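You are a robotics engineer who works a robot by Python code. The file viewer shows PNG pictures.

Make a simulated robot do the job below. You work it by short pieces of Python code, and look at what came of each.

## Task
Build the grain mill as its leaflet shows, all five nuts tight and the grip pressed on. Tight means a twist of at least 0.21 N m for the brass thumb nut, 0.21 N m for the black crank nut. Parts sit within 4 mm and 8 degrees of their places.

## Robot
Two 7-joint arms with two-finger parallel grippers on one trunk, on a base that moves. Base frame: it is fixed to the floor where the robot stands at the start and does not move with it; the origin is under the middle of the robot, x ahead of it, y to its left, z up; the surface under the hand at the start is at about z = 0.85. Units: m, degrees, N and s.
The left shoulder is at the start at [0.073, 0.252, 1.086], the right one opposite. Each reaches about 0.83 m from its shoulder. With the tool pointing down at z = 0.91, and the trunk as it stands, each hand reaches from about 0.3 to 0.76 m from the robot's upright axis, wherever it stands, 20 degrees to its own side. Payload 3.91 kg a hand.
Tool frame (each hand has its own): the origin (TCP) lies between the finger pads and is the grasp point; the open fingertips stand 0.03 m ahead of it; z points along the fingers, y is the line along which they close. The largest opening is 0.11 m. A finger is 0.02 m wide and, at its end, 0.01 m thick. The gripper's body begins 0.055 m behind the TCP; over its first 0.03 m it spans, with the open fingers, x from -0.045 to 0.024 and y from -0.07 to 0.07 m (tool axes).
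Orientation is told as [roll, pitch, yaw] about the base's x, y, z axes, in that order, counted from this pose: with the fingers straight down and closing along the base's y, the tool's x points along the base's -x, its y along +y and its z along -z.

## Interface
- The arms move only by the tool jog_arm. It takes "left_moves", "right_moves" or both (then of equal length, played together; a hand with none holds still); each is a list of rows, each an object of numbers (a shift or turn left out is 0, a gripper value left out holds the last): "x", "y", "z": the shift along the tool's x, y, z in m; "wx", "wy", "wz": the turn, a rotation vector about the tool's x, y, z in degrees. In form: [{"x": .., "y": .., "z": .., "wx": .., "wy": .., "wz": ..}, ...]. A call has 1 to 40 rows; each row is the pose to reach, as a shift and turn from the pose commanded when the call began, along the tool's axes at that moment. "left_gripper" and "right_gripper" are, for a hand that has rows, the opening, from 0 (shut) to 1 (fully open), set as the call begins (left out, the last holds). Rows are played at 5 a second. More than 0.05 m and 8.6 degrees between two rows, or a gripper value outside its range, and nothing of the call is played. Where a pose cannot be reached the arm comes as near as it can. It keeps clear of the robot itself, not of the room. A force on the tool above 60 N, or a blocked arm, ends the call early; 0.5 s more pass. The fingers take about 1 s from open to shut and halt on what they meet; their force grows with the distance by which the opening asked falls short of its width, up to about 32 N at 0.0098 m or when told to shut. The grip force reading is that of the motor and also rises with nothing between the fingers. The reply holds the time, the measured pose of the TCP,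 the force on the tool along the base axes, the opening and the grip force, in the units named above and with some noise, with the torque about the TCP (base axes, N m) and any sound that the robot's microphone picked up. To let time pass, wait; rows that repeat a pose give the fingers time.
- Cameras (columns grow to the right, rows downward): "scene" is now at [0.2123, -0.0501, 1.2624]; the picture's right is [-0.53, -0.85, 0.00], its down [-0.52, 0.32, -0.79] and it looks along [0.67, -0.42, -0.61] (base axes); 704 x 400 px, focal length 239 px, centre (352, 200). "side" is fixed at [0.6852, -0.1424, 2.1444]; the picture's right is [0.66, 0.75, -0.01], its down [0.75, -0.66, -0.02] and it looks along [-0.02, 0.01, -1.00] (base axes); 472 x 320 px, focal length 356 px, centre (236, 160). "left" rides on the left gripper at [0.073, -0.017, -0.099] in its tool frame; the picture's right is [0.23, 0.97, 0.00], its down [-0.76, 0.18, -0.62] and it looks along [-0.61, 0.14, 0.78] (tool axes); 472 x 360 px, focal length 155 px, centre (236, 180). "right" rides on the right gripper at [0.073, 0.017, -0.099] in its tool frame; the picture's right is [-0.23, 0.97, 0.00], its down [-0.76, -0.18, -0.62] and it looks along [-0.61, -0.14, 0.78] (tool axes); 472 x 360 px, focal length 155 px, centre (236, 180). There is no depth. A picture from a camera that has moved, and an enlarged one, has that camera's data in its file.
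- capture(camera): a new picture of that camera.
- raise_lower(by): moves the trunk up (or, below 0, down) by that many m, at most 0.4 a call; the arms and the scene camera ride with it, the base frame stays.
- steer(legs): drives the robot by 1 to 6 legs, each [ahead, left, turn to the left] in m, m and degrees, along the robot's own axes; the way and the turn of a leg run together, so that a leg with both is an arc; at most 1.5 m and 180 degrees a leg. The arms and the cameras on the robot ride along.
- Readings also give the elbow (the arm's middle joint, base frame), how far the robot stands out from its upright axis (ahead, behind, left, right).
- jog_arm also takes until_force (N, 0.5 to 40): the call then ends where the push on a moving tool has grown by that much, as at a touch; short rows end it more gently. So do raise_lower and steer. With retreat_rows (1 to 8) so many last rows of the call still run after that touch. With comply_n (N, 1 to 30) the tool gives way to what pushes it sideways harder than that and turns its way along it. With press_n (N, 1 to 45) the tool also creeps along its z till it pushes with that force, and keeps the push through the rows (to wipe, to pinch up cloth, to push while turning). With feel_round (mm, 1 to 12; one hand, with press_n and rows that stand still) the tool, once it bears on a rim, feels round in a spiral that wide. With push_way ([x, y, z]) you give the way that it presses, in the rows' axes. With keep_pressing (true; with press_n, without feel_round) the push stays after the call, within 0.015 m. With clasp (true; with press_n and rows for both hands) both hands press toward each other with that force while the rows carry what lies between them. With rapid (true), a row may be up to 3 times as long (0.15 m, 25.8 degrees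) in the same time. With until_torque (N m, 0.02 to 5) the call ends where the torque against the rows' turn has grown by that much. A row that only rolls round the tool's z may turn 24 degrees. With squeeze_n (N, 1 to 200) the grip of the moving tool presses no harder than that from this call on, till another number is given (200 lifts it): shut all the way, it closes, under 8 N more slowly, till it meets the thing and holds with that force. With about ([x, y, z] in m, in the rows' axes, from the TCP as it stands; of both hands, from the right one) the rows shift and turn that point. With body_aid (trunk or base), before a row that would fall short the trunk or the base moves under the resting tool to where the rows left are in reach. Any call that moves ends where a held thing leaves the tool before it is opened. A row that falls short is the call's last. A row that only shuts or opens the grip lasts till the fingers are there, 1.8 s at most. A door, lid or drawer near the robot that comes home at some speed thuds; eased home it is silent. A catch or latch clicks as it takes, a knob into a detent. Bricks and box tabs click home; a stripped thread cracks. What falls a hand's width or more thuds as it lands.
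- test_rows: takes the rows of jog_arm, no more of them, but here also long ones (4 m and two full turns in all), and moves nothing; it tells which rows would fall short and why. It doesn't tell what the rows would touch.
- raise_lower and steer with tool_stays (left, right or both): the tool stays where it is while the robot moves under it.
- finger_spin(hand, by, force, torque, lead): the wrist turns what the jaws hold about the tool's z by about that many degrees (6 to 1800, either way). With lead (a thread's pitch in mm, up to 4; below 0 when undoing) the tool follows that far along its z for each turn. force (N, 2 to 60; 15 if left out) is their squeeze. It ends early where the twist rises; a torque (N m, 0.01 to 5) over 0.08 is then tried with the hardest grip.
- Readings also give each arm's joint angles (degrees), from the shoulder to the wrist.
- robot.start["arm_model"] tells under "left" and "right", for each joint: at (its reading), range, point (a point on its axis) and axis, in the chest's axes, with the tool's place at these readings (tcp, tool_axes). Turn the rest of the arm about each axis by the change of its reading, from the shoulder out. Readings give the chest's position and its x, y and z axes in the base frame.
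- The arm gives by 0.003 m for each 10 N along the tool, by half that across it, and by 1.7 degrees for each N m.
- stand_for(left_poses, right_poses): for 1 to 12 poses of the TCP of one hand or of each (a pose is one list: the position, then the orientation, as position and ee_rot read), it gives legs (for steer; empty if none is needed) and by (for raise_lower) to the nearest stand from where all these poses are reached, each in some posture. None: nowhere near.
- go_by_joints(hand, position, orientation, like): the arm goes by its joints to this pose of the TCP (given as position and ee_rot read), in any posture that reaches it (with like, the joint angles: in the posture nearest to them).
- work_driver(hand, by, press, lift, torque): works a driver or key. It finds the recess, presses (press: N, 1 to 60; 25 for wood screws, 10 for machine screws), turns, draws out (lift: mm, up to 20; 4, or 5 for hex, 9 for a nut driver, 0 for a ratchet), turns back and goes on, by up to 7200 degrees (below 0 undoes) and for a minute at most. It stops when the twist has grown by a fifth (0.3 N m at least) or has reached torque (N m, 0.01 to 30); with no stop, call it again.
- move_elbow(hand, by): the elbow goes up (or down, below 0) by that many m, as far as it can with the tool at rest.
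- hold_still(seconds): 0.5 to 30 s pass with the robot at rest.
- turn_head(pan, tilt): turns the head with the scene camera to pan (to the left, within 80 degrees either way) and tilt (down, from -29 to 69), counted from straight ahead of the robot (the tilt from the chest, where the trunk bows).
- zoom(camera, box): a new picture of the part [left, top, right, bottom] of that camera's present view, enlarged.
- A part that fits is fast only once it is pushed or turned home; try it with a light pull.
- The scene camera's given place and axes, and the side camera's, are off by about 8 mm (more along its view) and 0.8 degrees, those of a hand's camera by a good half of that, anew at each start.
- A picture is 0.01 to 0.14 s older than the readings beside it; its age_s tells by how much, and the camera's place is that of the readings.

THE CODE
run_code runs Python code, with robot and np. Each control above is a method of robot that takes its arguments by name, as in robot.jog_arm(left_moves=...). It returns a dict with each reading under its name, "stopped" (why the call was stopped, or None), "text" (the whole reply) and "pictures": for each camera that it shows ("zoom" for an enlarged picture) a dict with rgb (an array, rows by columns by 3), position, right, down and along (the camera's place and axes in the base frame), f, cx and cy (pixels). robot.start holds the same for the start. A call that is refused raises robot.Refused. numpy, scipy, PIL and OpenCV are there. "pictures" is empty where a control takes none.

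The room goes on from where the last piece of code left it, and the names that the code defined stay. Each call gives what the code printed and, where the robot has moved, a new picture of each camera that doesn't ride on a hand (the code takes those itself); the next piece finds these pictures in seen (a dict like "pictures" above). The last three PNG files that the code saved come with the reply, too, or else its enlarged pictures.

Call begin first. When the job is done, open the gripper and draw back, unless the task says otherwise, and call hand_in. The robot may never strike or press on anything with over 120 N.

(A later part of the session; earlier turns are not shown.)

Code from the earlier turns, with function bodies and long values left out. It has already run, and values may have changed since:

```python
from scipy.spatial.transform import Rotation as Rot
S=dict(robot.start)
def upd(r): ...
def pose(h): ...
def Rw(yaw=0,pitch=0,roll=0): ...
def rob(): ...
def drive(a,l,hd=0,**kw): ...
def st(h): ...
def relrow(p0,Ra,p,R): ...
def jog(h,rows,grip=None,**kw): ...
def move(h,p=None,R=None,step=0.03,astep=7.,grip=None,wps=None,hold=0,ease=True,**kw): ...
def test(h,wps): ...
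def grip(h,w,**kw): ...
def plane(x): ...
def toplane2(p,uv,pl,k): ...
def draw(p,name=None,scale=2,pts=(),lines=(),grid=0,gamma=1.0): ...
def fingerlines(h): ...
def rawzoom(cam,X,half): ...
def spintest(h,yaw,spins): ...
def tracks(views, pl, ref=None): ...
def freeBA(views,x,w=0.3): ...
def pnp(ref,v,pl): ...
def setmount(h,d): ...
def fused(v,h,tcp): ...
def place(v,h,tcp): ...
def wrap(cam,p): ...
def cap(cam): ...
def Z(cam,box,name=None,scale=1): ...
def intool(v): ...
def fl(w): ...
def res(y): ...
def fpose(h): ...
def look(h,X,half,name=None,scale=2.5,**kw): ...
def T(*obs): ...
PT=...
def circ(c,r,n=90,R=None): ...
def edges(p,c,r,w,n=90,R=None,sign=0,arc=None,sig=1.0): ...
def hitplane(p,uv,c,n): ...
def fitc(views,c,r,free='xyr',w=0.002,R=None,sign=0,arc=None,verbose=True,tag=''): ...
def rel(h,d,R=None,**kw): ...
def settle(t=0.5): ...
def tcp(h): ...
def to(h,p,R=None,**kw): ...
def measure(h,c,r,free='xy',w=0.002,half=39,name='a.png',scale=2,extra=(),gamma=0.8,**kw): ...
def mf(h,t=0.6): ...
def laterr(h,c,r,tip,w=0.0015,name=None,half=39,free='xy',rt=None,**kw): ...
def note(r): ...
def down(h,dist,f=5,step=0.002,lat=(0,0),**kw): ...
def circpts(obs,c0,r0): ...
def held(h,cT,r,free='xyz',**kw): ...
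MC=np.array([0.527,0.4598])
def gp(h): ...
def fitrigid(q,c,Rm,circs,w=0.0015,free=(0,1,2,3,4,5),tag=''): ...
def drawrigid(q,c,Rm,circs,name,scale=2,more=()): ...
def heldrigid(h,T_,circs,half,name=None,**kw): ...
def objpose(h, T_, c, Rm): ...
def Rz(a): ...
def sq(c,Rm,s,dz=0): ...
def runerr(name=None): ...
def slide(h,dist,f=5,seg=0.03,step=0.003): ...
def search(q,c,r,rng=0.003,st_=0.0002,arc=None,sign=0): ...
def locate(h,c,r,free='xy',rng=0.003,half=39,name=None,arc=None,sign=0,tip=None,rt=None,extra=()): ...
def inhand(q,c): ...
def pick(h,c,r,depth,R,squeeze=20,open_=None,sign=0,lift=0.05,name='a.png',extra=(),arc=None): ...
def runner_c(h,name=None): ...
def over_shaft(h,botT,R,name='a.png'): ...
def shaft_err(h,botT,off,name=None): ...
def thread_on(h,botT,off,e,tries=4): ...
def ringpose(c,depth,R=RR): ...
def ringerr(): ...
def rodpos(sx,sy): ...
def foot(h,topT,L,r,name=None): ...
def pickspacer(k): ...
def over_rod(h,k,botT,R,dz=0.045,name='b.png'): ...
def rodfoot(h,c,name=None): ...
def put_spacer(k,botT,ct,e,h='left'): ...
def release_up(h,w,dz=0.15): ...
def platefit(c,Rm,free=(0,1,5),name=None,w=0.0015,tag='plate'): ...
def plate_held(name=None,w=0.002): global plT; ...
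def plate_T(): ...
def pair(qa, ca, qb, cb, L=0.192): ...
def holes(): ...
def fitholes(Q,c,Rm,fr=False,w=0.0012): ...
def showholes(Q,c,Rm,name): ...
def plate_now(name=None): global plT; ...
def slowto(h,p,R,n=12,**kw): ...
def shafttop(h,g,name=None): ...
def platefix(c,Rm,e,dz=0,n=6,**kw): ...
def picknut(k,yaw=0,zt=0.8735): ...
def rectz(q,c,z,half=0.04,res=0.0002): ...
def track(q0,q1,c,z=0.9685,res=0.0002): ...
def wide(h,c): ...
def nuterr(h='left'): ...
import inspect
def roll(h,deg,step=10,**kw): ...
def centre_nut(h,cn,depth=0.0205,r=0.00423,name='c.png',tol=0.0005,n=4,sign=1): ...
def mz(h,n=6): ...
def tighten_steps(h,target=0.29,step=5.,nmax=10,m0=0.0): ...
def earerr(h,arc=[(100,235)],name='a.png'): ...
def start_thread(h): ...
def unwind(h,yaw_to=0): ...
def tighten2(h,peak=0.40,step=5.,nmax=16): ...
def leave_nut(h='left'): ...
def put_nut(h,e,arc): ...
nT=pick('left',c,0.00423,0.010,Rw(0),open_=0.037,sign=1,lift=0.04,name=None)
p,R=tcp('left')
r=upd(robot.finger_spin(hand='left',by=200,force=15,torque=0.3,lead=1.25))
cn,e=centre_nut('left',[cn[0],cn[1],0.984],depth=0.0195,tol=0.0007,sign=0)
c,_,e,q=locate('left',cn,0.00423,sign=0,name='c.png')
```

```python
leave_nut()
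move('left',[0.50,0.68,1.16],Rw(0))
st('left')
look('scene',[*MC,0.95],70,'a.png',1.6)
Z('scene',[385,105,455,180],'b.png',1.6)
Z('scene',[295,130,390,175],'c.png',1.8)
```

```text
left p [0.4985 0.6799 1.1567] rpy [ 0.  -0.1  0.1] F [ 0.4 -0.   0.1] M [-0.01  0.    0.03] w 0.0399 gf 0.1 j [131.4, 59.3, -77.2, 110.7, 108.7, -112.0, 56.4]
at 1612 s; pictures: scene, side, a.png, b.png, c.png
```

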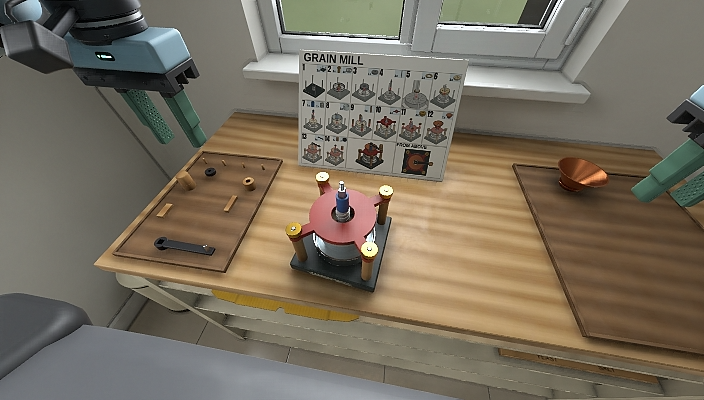

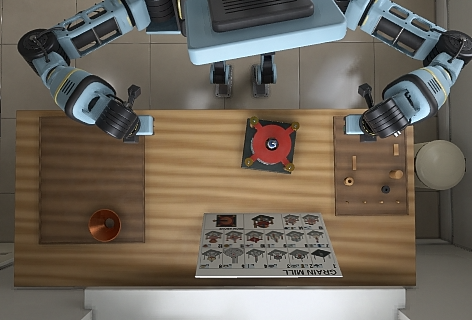

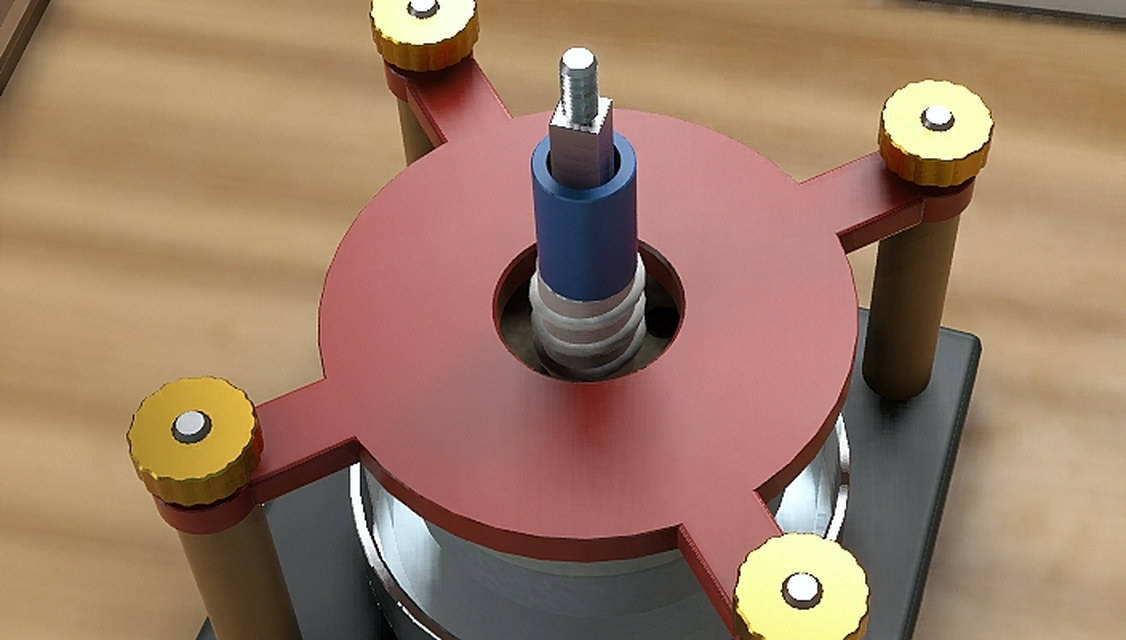

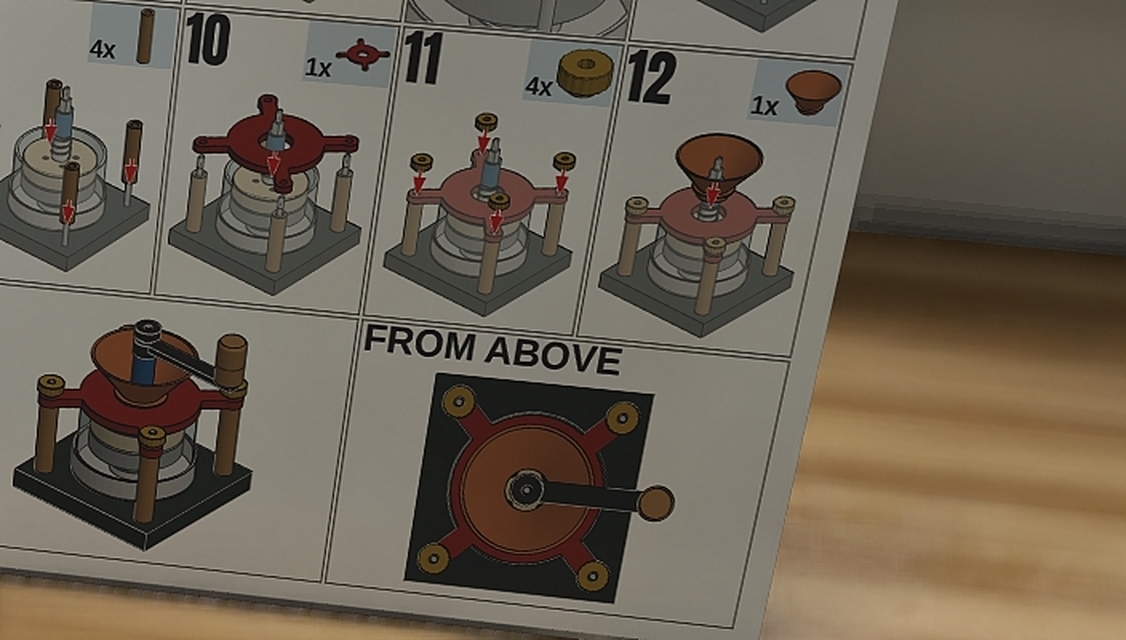

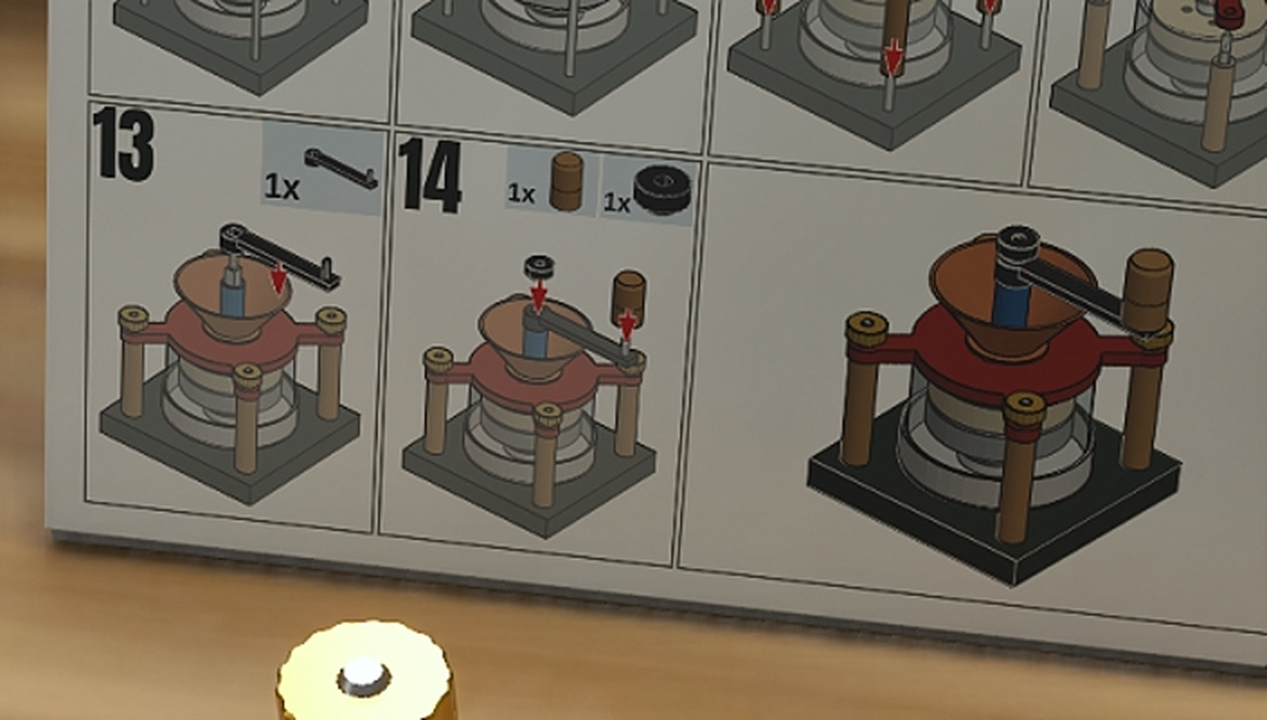

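```python
drive(0.085,0.08); print(rob())
r=upd(robot.turn_head(pan=-10,tilt=40))
H=np.r_[PT['hopper'][:2],0.9134]
look('scene',H-[0,0,0.025],35,'a.png',2)
st('right')
for y,pt,rl in [(0,0,0),(0,0,39),(0,0,-39),(45,0,-39),(45,0,39),(90,0,39),(90,0,-39)]:
    print(y,pt,rl,Rw(y,pt,rl).T.round(2).tolist())
```

```text
drive None [0.0842 0.0597 0.    ]
[0.0842 0.0597 0.    ]
right p [ 0.5046 -0.2391  1.1504] rpy [-0.1  0.   0.3] F [ 0.1 -0.4  0.1] M [-0.01  0.03  0.  ] w 0.0319 gf 0.1 j [135.7, 59.7, -83.6, 111.6, -70.3, 108.5, -124.5]
0 0 0 [[-1.0, 0.0, 0.0], [0.0, 1.0, 0.0], [0.0, 0.0, -1.0]]
0 0 39 [[-1.0, 0.0, 0.0], [0.0, 0.78, 0.63], [0.0, 0.63, -0.78]]
0 0 -39 [[-1.0, 0.0, 0.0], [0.0, 0.78, -0.63], [0.0, -0.63, -0.78]]
45 0 -39 [[-0.71, -0.71, -0.0], [-0.55, 0.55, -0.63], [0.44, -0.44, -0.78]]
45 0 39 [[-0.71, -0.71, 0.0], [-0.55, 0.55, 0.63], [-0.44, 0.44, -0.78]]
90 0 39 [[-0.0, -1.0, 0.0], [-0.78, 0.0, 0.63], [-0.63, 0.0, -0.78]]
90 0 -39 [[-0.0, -1.0, -0.0], [-0.78, 0.0, -0.63], [0.63, -0.0, -0.78]]
at 1616 s; pictures: scene, side, a.png
```

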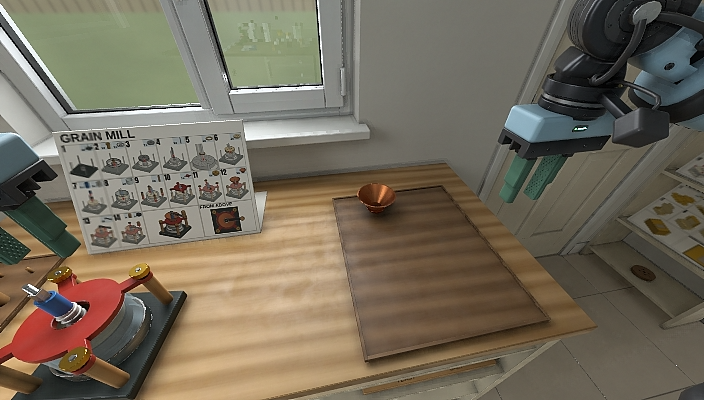

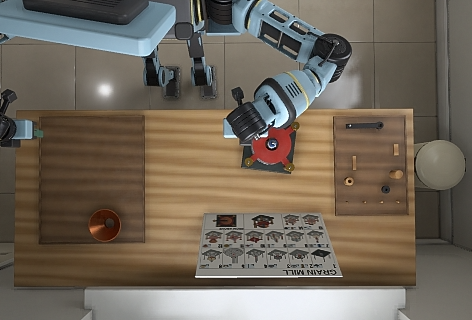

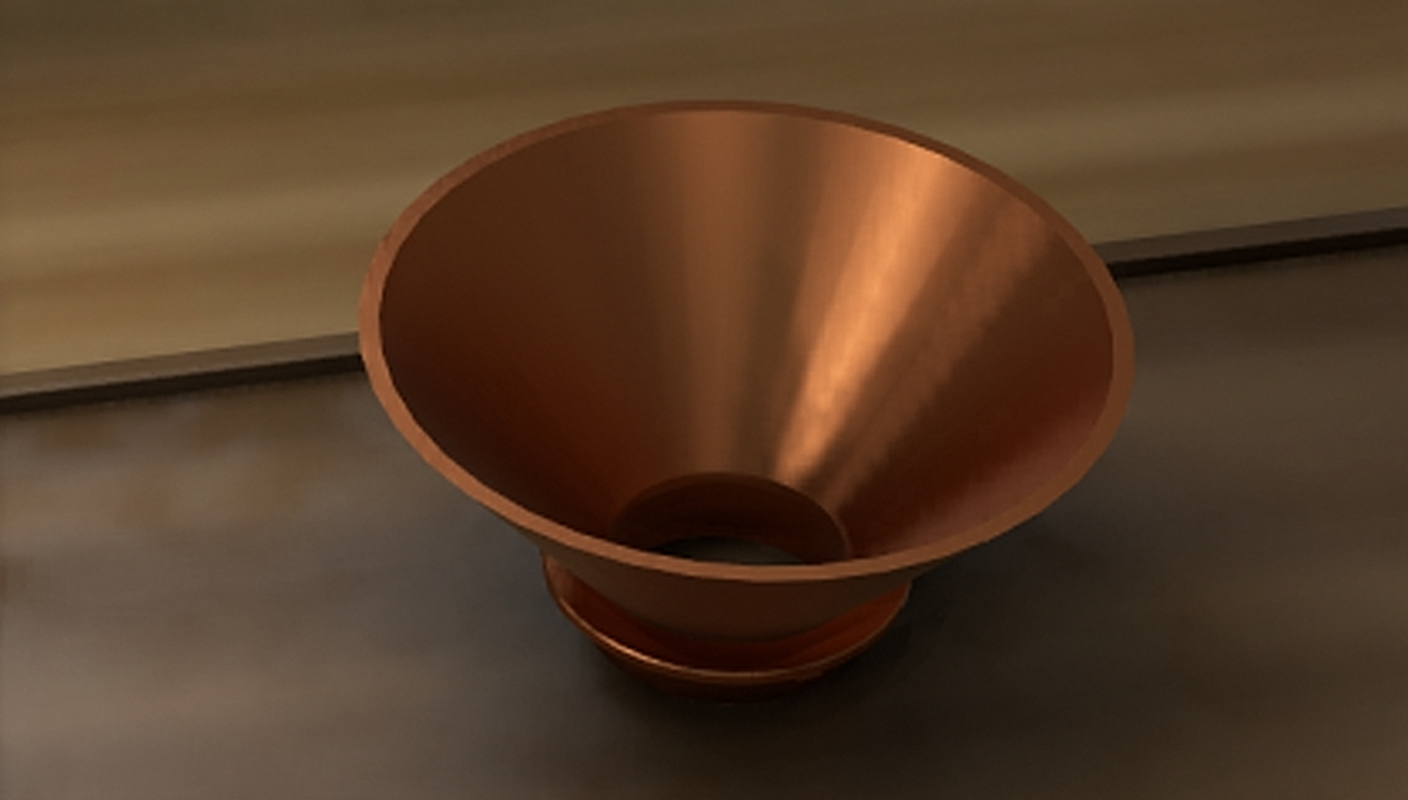

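```python
def hop_pose(Hc,yaw,ang=39,depth=0.022,rm=0.0547):
    R=Rw(yaw,0,ang); z=R[:,2]; u=-np.r_[z[:2],0]/np.linalg.norm(z[:2])
    rim=Hc+u*rm
    return rim+z*(depth-0.03),R
for y in [0,-30,-45,-60,-90]:
    p,R=hop_pose(H,y)
    print(y,p.round(3),test('right',[(p-R[:,2]*0.06+[0,0,0.05],R),(p,R),(p+[0,0,0.2],R)]))
# as at the mill, the robot then standing at l=0.57
for lr in [0.54,0.60,0.68]:
  for y in [0,-30,-45]:
    Hm=np.array([MC[0]+(0.0842-0.074),MC[1]-lr+0.0597,1.016]); p,R=hop_pose(Hm,y)
    print('mill',lr,y,test('right',[(p+[0,0,0.13],R),(p,R)]))
```

```text
0 [ 0.799 -0.172  0.92 ] right hand would fall short: row 1, 2, 3 (row 1: joint 7 at its end (1 is at the shoulder); short by 0.044 m and 5.0 degrees; no clear posture reaches the last pose from here; it does with the base 0.1 m ahead and 0.0 to the left; it does with the tool turned by [-15.0, -18.0, -19.0] degrees about the base axes; with body_aid the robot looks for a place from which the rows are in reach)
-30 [ 0.769 -0.164  0.92 ] every row is in reach
-45 [ 0.757 -0.155  0.92 ] every row is in reach
-60 [ 0.747 -0.142  0.92 ] every row is in reach
-90 [ 0.739 -0.112  0.92 ] every row is in reach
mill 0.54 0 every row is in reach
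mill 0.54 -30 every row is in reach
mill 0.54 -45 every row is in reach
mill 0.6 0 every row is in reach
mill 0.6 -30 every row is in reach
mill 0.6 -45 every row is in reach
mill 0.68 0 every row is in reach
mill 0.68 -30 every row is in reach
mill 0.68 -45 every row is in reach
at 1616 s; pictures: scene, side
```

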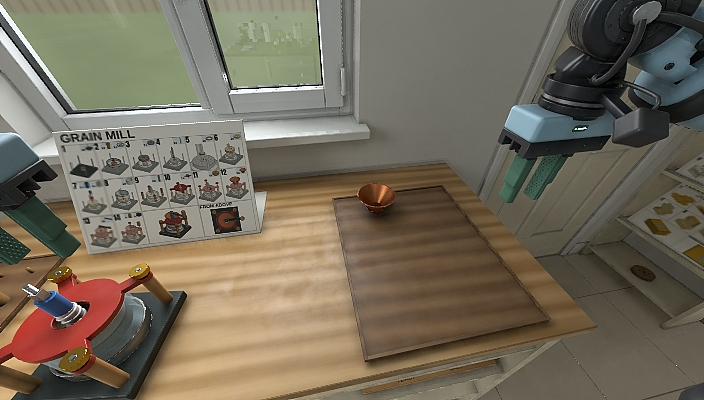

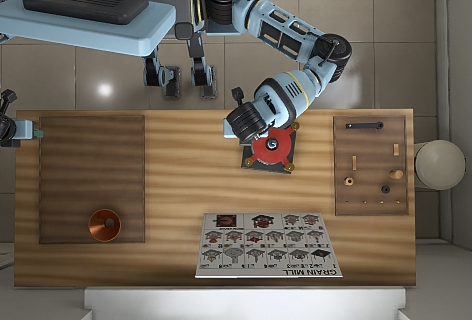

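```python
p,R=hop_pose(H,-45)
move('right',p-R[:,2]*0.05+[0,0,0.10],R,grip=0.03/0.11); settle(); st('right'); print(S['right_elbow'])
v1=look('right',H,60,'a.png',2,lines=[circ(H,0.0562),circ(H-[0,0,0.043],0.018)])
move('right',p-R[:,2]*0.045+[0,0,0.005],R,step=0.02); settle(); st('right')
v2=look('right',H,90,'b.png',2,lines=[circ(H,0.0562),circ(H-[0,0,0.043],0.018)])
```

```text
right p [ 0.7355 -0.1778  1.0584] rpy [ 39.1  -0.2 -45.1] F [ 0.5  0.  -0.7] M [ 0.01 -0.01 -0.03] w 0.0297 gf 0.1 j [116.7, 47.9, -84.5, 83.7, -83.0, 58.4, -100.5]
[0.0166, -0.566, 1.1684]
right p [ 0.7363 -0.1741  0.9581] rpy [ 38.6   0.2 -45.2] F [ 0.4 -0.  -0.2] M [0.01 0.03 0.01] w 0.0297 gf 0.0 j [106.7, 47.3, -86.3, 83.3, -87.5, 49.0, -101.9]
at 1622 s; pictures: scene, side, a.png, b.png
```

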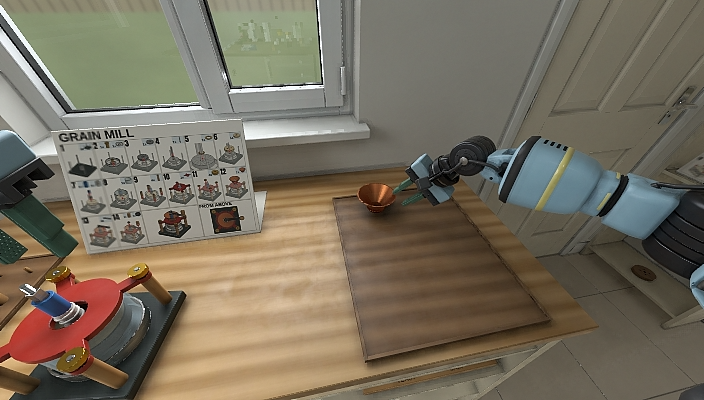

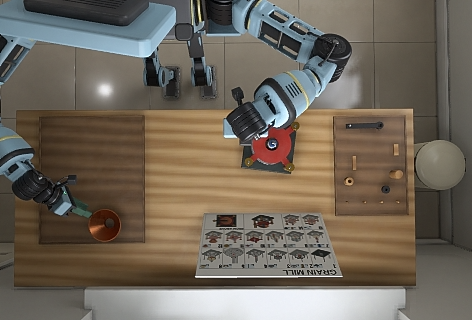

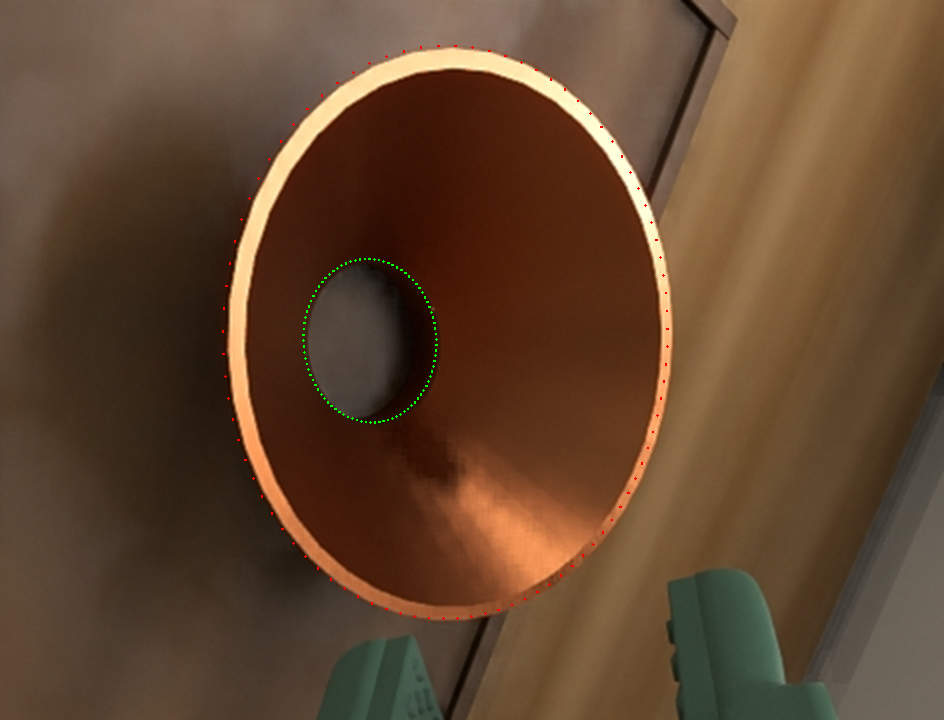

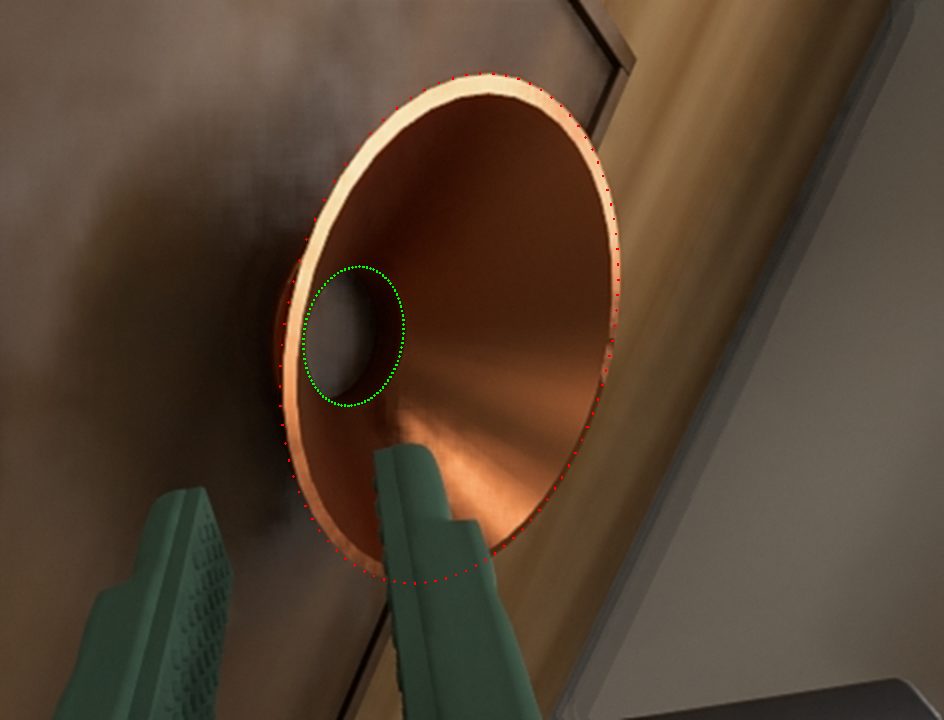

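```python
Ho,ro=fitc([v1,v2],H,0.0562,'xyzr',w=0.0015,sign=-1,tag='outer')
Hi,ri=fitc([v1,v2],Ho,0.0531,'xyzr',w=0.0012,sign=1,tag='inner')
for v in (v1,v2):
    a,_=fitc(v,Hi,ri,'xy',w=0.0012,sign=1,tag='in')
    b,rb=fitc(v,a-[0,0,0.043],0.0178,'zr',w=0.0012,sign=0,tag='throat')
draw(v2,'b.png',2,lines=[circ(a,ri),circ(b,rb),circ(a,ro)],gamma=0.6)
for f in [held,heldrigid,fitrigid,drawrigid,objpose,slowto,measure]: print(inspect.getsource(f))
```

```text
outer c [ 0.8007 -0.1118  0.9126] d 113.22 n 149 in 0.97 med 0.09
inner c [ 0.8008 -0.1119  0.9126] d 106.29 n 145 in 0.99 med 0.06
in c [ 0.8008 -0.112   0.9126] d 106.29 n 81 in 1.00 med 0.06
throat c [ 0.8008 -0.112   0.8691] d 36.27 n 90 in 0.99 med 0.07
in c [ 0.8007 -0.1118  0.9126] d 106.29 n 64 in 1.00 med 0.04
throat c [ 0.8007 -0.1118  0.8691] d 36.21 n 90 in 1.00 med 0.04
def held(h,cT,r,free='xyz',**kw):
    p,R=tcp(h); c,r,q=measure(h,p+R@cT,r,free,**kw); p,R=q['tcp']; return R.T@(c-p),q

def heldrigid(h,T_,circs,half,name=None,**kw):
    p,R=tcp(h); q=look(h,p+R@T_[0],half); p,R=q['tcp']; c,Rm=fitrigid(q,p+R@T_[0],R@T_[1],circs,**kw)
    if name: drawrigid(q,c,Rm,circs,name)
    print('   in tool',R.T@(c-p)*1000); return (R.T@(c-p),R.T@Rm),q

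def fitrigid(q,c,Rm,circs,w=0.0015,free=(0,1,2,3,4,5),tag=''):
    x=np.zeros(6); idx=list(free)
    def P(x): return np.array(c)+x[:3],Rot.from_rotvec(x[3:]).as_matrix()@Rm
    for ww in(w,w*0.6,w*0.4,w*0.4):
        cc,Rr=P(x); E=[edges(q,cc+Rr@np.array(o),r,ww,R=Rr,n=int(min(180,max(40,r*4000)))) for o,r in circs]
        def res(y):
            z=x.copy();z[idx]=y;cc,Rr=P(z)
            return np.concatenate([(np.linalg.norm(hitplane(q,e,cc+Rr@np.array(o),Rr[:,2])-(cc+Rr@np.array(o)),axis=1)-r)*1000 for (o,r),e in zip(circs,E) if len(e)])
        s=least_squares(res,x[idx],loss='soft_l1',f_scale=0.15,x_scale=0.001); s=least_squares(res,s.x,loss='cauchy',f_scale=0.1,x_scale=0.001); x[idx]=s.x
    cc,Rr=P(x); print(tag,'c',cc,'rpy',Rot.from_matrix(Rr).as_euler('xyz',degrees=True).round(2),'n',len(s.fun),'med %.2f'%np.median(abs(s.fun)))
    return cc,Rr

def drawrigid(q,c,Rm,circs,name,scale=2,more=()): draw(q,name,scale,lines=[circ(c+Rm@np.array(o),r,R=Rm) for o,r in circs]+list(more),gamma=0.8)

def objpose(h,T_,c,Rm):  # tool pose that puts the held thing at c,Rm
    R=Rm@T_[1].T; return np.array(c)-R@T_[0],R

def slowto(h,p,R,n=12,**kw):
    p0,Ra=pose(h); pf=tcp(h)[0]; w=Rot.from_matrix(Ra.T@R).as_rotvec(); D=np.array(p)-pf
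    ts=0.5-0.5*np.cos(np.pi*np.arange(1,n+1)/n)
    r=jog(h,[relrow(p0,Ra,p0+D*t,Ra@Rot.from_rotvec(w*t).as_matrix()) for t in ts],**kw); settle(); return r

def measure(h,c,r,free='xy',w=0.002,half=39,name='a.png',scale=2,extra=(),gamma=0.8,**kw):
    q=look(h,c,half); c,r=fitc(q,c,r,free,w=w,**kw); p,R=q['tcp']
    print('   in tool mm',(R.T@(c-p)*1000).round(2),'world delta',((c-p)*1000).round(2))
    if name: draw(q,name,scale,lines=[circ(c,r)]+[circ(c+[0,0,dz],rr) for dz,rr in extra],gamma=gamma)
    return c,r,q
at 1622 s; pictures: b.png
```

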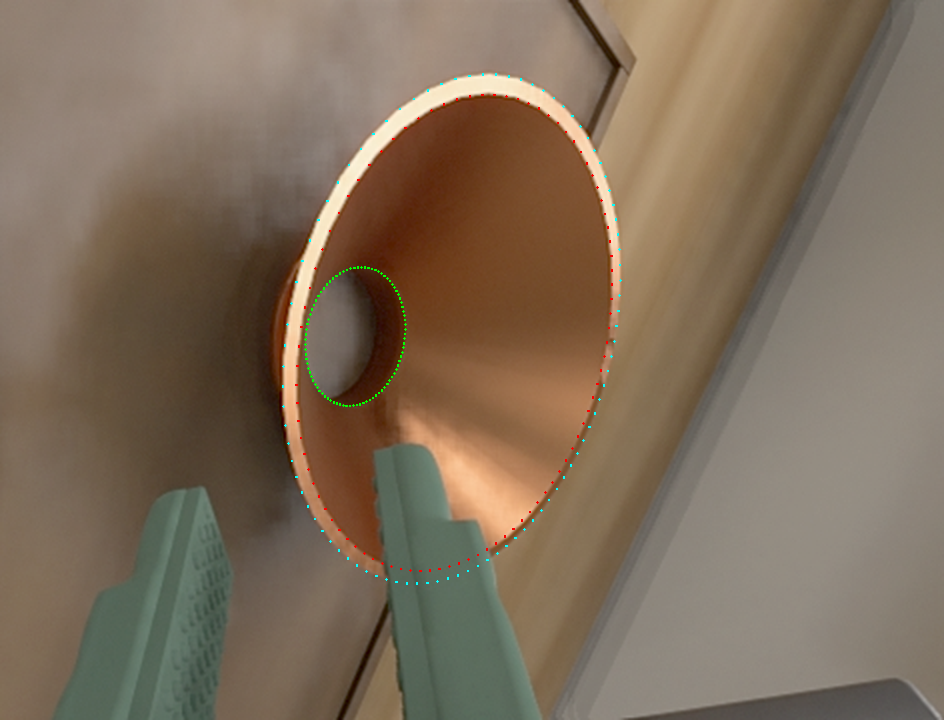

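```python
HC=[((0,0,0),0.05315),((0,0,0),0.0566),((0,0,-0.0435),0.0181)]
H=a.copy()
p,R=hop_pose(H,-45,39,0.024,0.0546)
to('right',p-R[:,2]*0.03,R,step=0.01,grip=0.024/0.11); settle()
def hop_look(name='a.png'):
    q=look('right',H,100); c,_=fitc(q,H,0.05315,'xy',w=0.002,sign=1,verbose=False)
    pt,Rt=q['tcp']; pg,_=hop_pose(c,-45,39,0.024,0.0546); e=pg-pt; print('c',c,'err tool',(Rt.T@e*1000).round(2))
    if name: draw(q,name,2,lines=[circ(c,0.05315)],gamma=0.7)
    return c,e
H,e=hop_look()
p0,Ra=pose('right'); n=10
r=jog('right',[relrow(p0,Ra,p0+e*(i+1)/n,R) for i in range(n)],until_force=3); settle()
H,e=hop_look()
for i in range(3):
    if abs(R[:,1]@e)<0.0007: break
    rel('right',e*0.85,R); settle(); H,e=hop_look()
st('right')
look('scene',H-[0,0,0.01],45,'b.png',1.5)
```

```text
c [ 0.7996 -0.1122  0.9126] err tool [ 1.12 -0.81 29.53]
c [ 0.8005 -0.1113  0.9126] err tool [-0.49 -0.21  1.94]
right p [ 0.7581 -0.153   0.9181] rpy [ 39.   -0.3 -45.2] F [0.2 0.4 0.4] M [ 0.04  0.01 -0.03] w 0.0238 gf 0.1 j [103.1, 41.1, -86.6, 75.6, -88.6, 45.4, -104.3]
at 1626 s; pictures: scene, side, a.png, b.png
```

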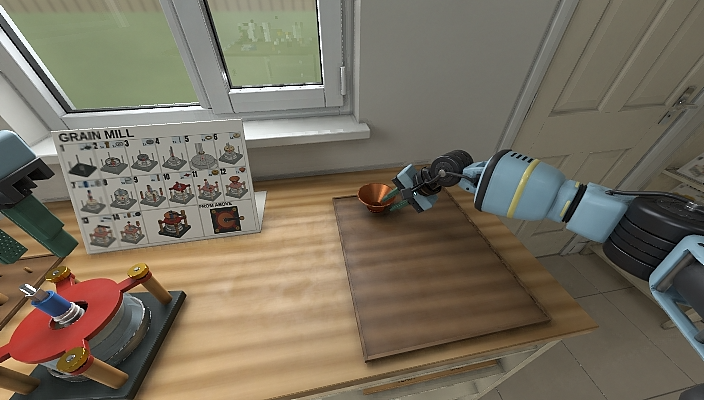

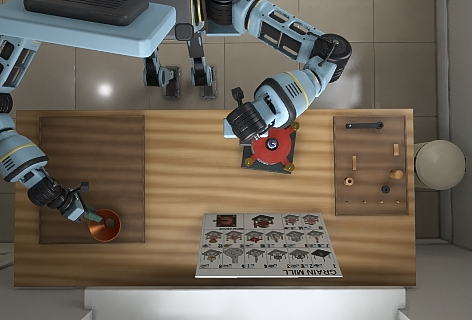

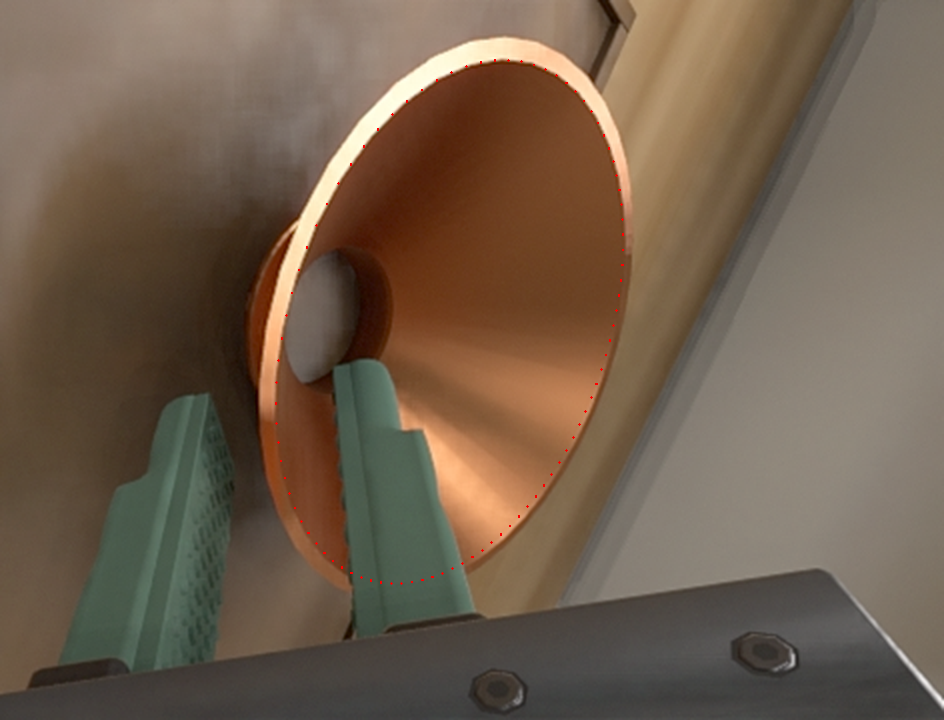

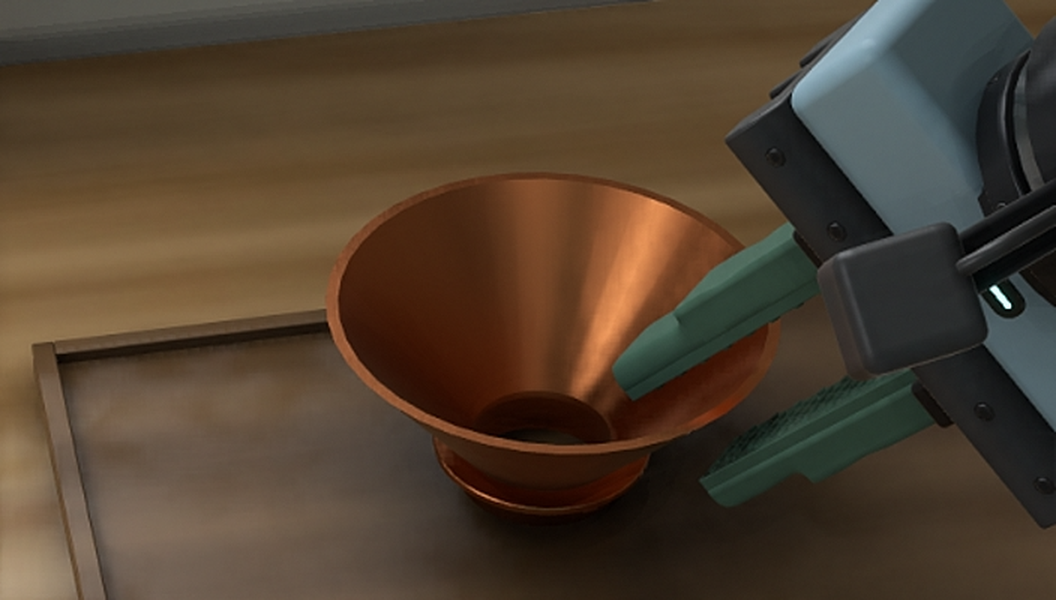

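```python
grip('right',0.010); grip('right',0,squeeze_n=30); settle(); st('right')
q=look('right',H,100); c,Rm=fitrigid(q,H,np.eye(3),HC,free=(0,1,2,3,4))
p,R=q['tcp']; TH=(R.T@(c-p),R.T@Rm)
slowto('right',p+[0,0,0.04],pose('right')[1],n=12); st('right'); print(mf('right',1))
TH,q=heldrigid('right',TH,HC,100,'a.png',free=(0,1,2,3,4))
look('scene',H+[0,0,0.02],45,'b.png',1.5)
```

```text
right p [ 0.7581 -0.153   0.9184] rpy [ 39.2  -0.3 -45.1] F [ 0.4 -0.   0.9] M [ 0.06 -0.05 -0.04] w 0.0024 gf 32.7 j [103.1, 41.2, -86.6, 75.7, -88.7, 45.2, -104.3]
 c [ 0.7997 -0.1116  0.913 ] rpy [-0.26  0.07 -0.  ] n 396 med 0.08
right p [ 0.7577 -0.1515  0.9572] rpy [ 38.9  -0.2 -45.1] F [ 0.1 -0.3 -1. ] M [-0.03  0.03  0.01] w 0.0021 gf 32.1 j [106.6, 41.8, -86.6, 77.1, -87.5, 48.6, -102.8]
[ 0.0487 -0.1167 -0.93  ]
 c [ 0.799 -0.112  0.952] rpy [-0.55  0.39 -0.09] n 393 med 0.08
   in tool [-0.2292 41.8779 41.267 ]
at 1633 s; pictures: scene, side, a.png, b.png
```

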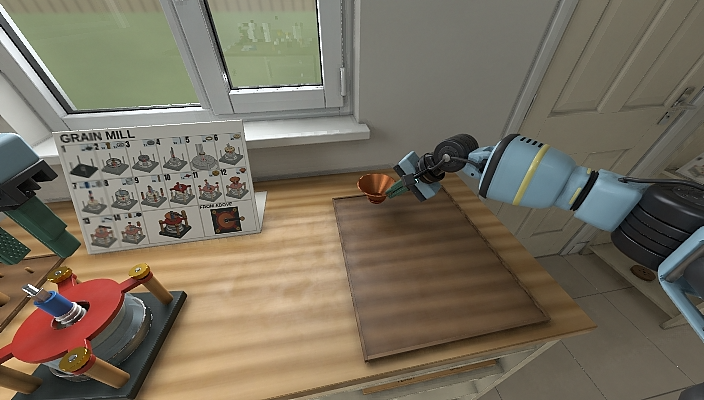

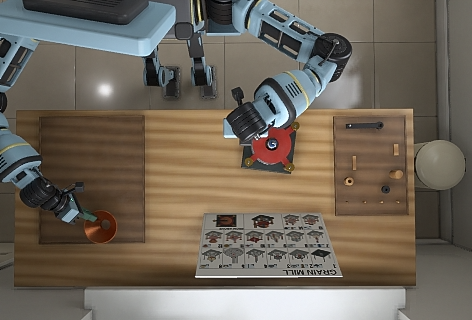

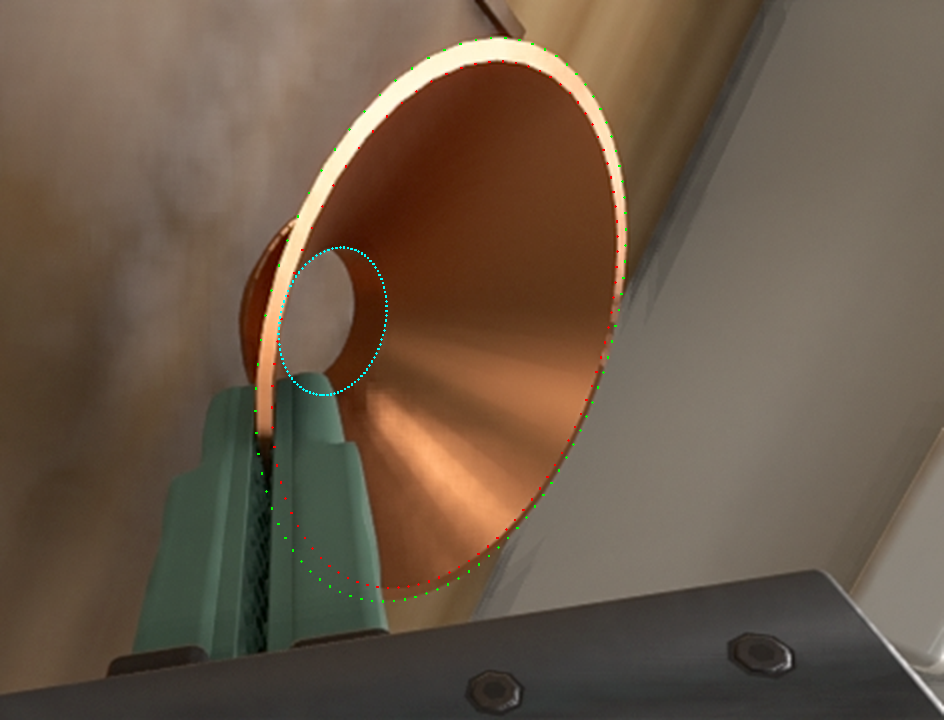

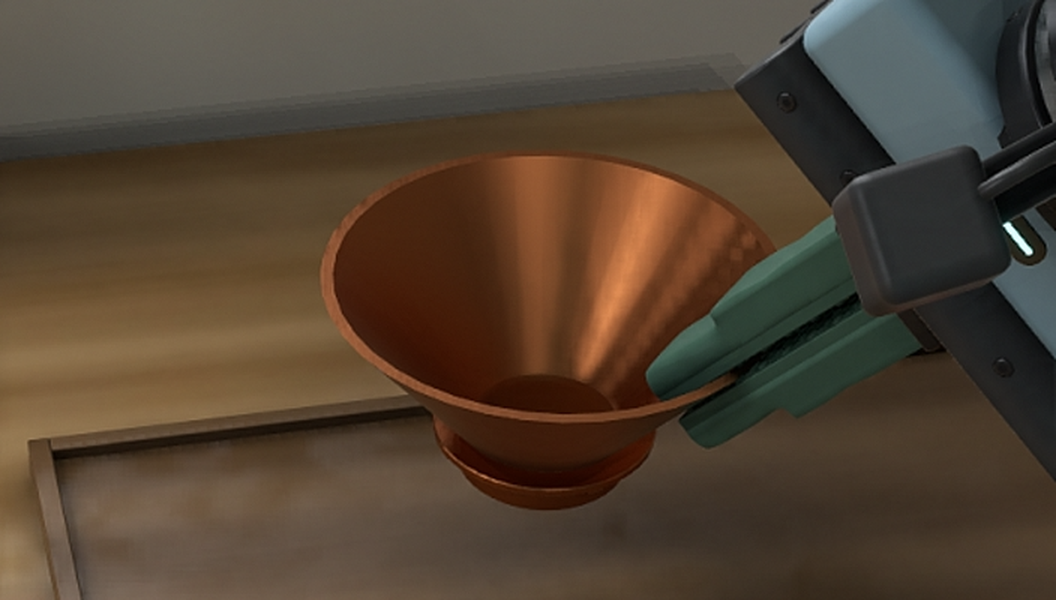

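```python
p,R=objpose('right',TH,[0.78,-0.112,1.15],Rm*0+np.eye(3))
Rh=pose('right')[1]
slowto('right',tcp('right')[0]+[-0.03,0,0.19],Rh,n=20)
p=np.array([0.0842+0.453,0.0597-0.22,1.145])-Rh@TH[0]
slowto('right',p,Rh,n=24); st('right')
TH,q=heldrigid('right',TH,HC,100,None,free=(0,1,2,3,4))
drive(0.074,0.60); print(rob())
upd(robot.turn_head(pan=-15,tilt=50))
TH,q=heldrigid('right',TH,HC,100,'a.png',free=(0,1,2,3,4)); st('right'); st('left')
```

```text
right p [ 0.4947 -0.2029  1.1503] rpy [ 38.9  -0.2 -45.1] F [ 0.3 -0.  -0.4] M [-0.06  0.03 -0.01] w 0.0021 gf 33.1 j [124.9, 78.8, -73.1, 131.7, -77.3, 70.6, -78.2]
 c [ 0.5357 -0.1619  1.1448] rpy [-0.61  0.32 -0.04] n 392 med 0.07
   in tool [-0.2846 41.9561 41.5716]
drive None [0.0635 0.6007 0.8   ]
[0.0635 0.6007 0.8   ]
 c [0.5241 0.3867 1.1444] rpy [-0.69  0.29  0.91] n 394 med 0.08
   in tool [-0.1274 41.9829 41.4189]
right p [0.4835 0.3454 1.1497] rpy [ 38.9  -0.2 -44.2] F [-0.5 -0.5 -1. ] M [-0.05  0.04  0.02] w 0.0021 gf 32.5 j [124.9, 78.8, -73.1, 131.6, -77.3, 70.5, -78.3]
left p [0.4843 0.9143 1.1573] rpy [ 0.2 -0.1  1.3] F [-0.1  0.7 -0.4] M [0.03 0.03 0.03] w 0.0399 gf 0.0 j [129.6, 59.2, -76.2, 110.9, 108.0, -112.1, 56.5]
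at 1649 s; pictures: scene, side, a.png
```

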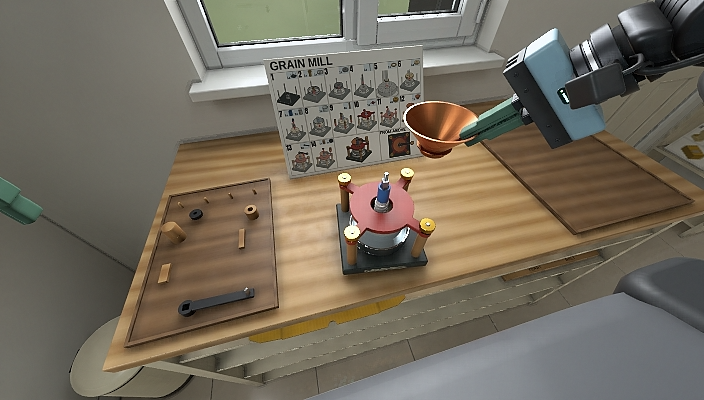

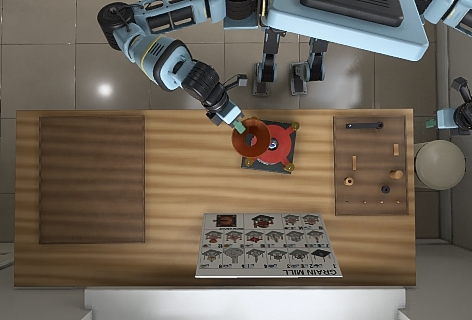

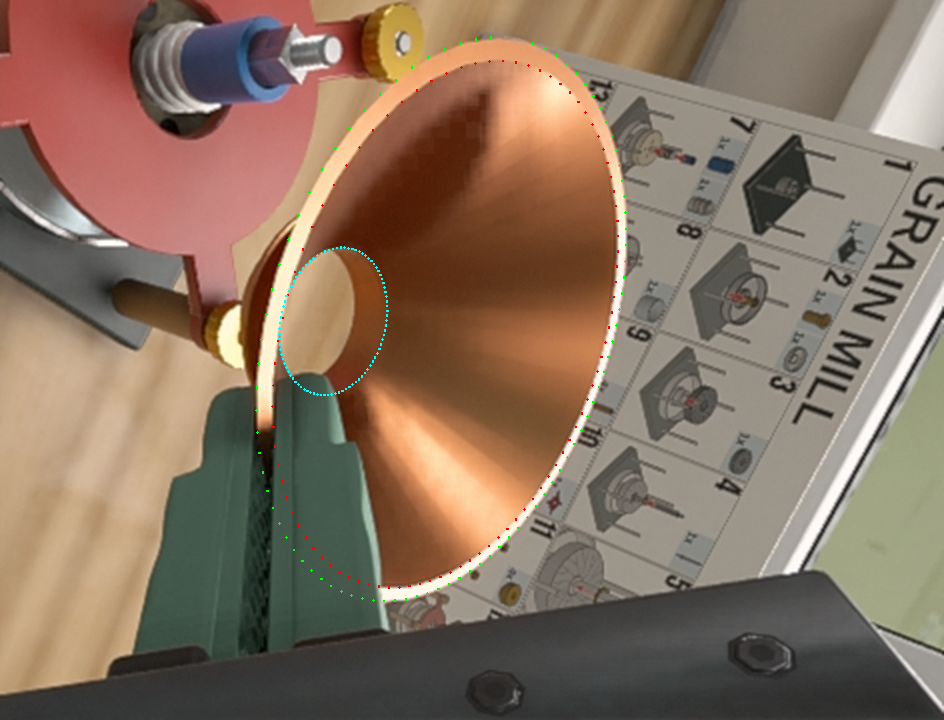

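```python
ch,rh,e,q=locate('right',[*MC,0.9685],0.02175,free='xy',rng=0.005,half=45,name='a.png')
ts,_,e,q=locate('right',np.r_[ch[:2],1.0505],0.003,rng=0.005,half=45,sign=-1,name='b.png')
print((ch-ts)*1000)
p,R=tcp('right'); Rm=R@TH[1]; yawm=Rot.from_matrix(Rm).as_euler('xyz',degrees=True)[2]; RH=Rz(yawm)
pg,Rg=objpose('right',TH,np.r_[ch[:2],1.125],RH)
print(test('right',[(pg,Rg),(pg-[0,0,0.11],Rg)]))
slowto('right',pg,Rg,n=16)
TH,q=heldrigid('right',TH,HC,100,'c.png',free=(0,1,2,3,4))
```

```text
c [0.5263 0.4599 0.9685] d 43.50 good 72 tool [ 49.84 -26.31 212.13] err [  43.22  115.21 -181.75]
  c [0.5272 0.4608 1.0505] d 6.00 good 90 tool [ 49.61  26.15 149.09] err [ 44.08 116.1  -99.75]
[ -0.8577  -0.8885 -82.    ]
every row is in reach
 c [0.5256 0.4603 1.1247] rpy [0.14 0.19 0.93] n 391 med 0.09
   in tool [-0.1853 41.9148 41.3707]
at 1653 s; pictures: scene, side, a.png, b.png, c.png
```

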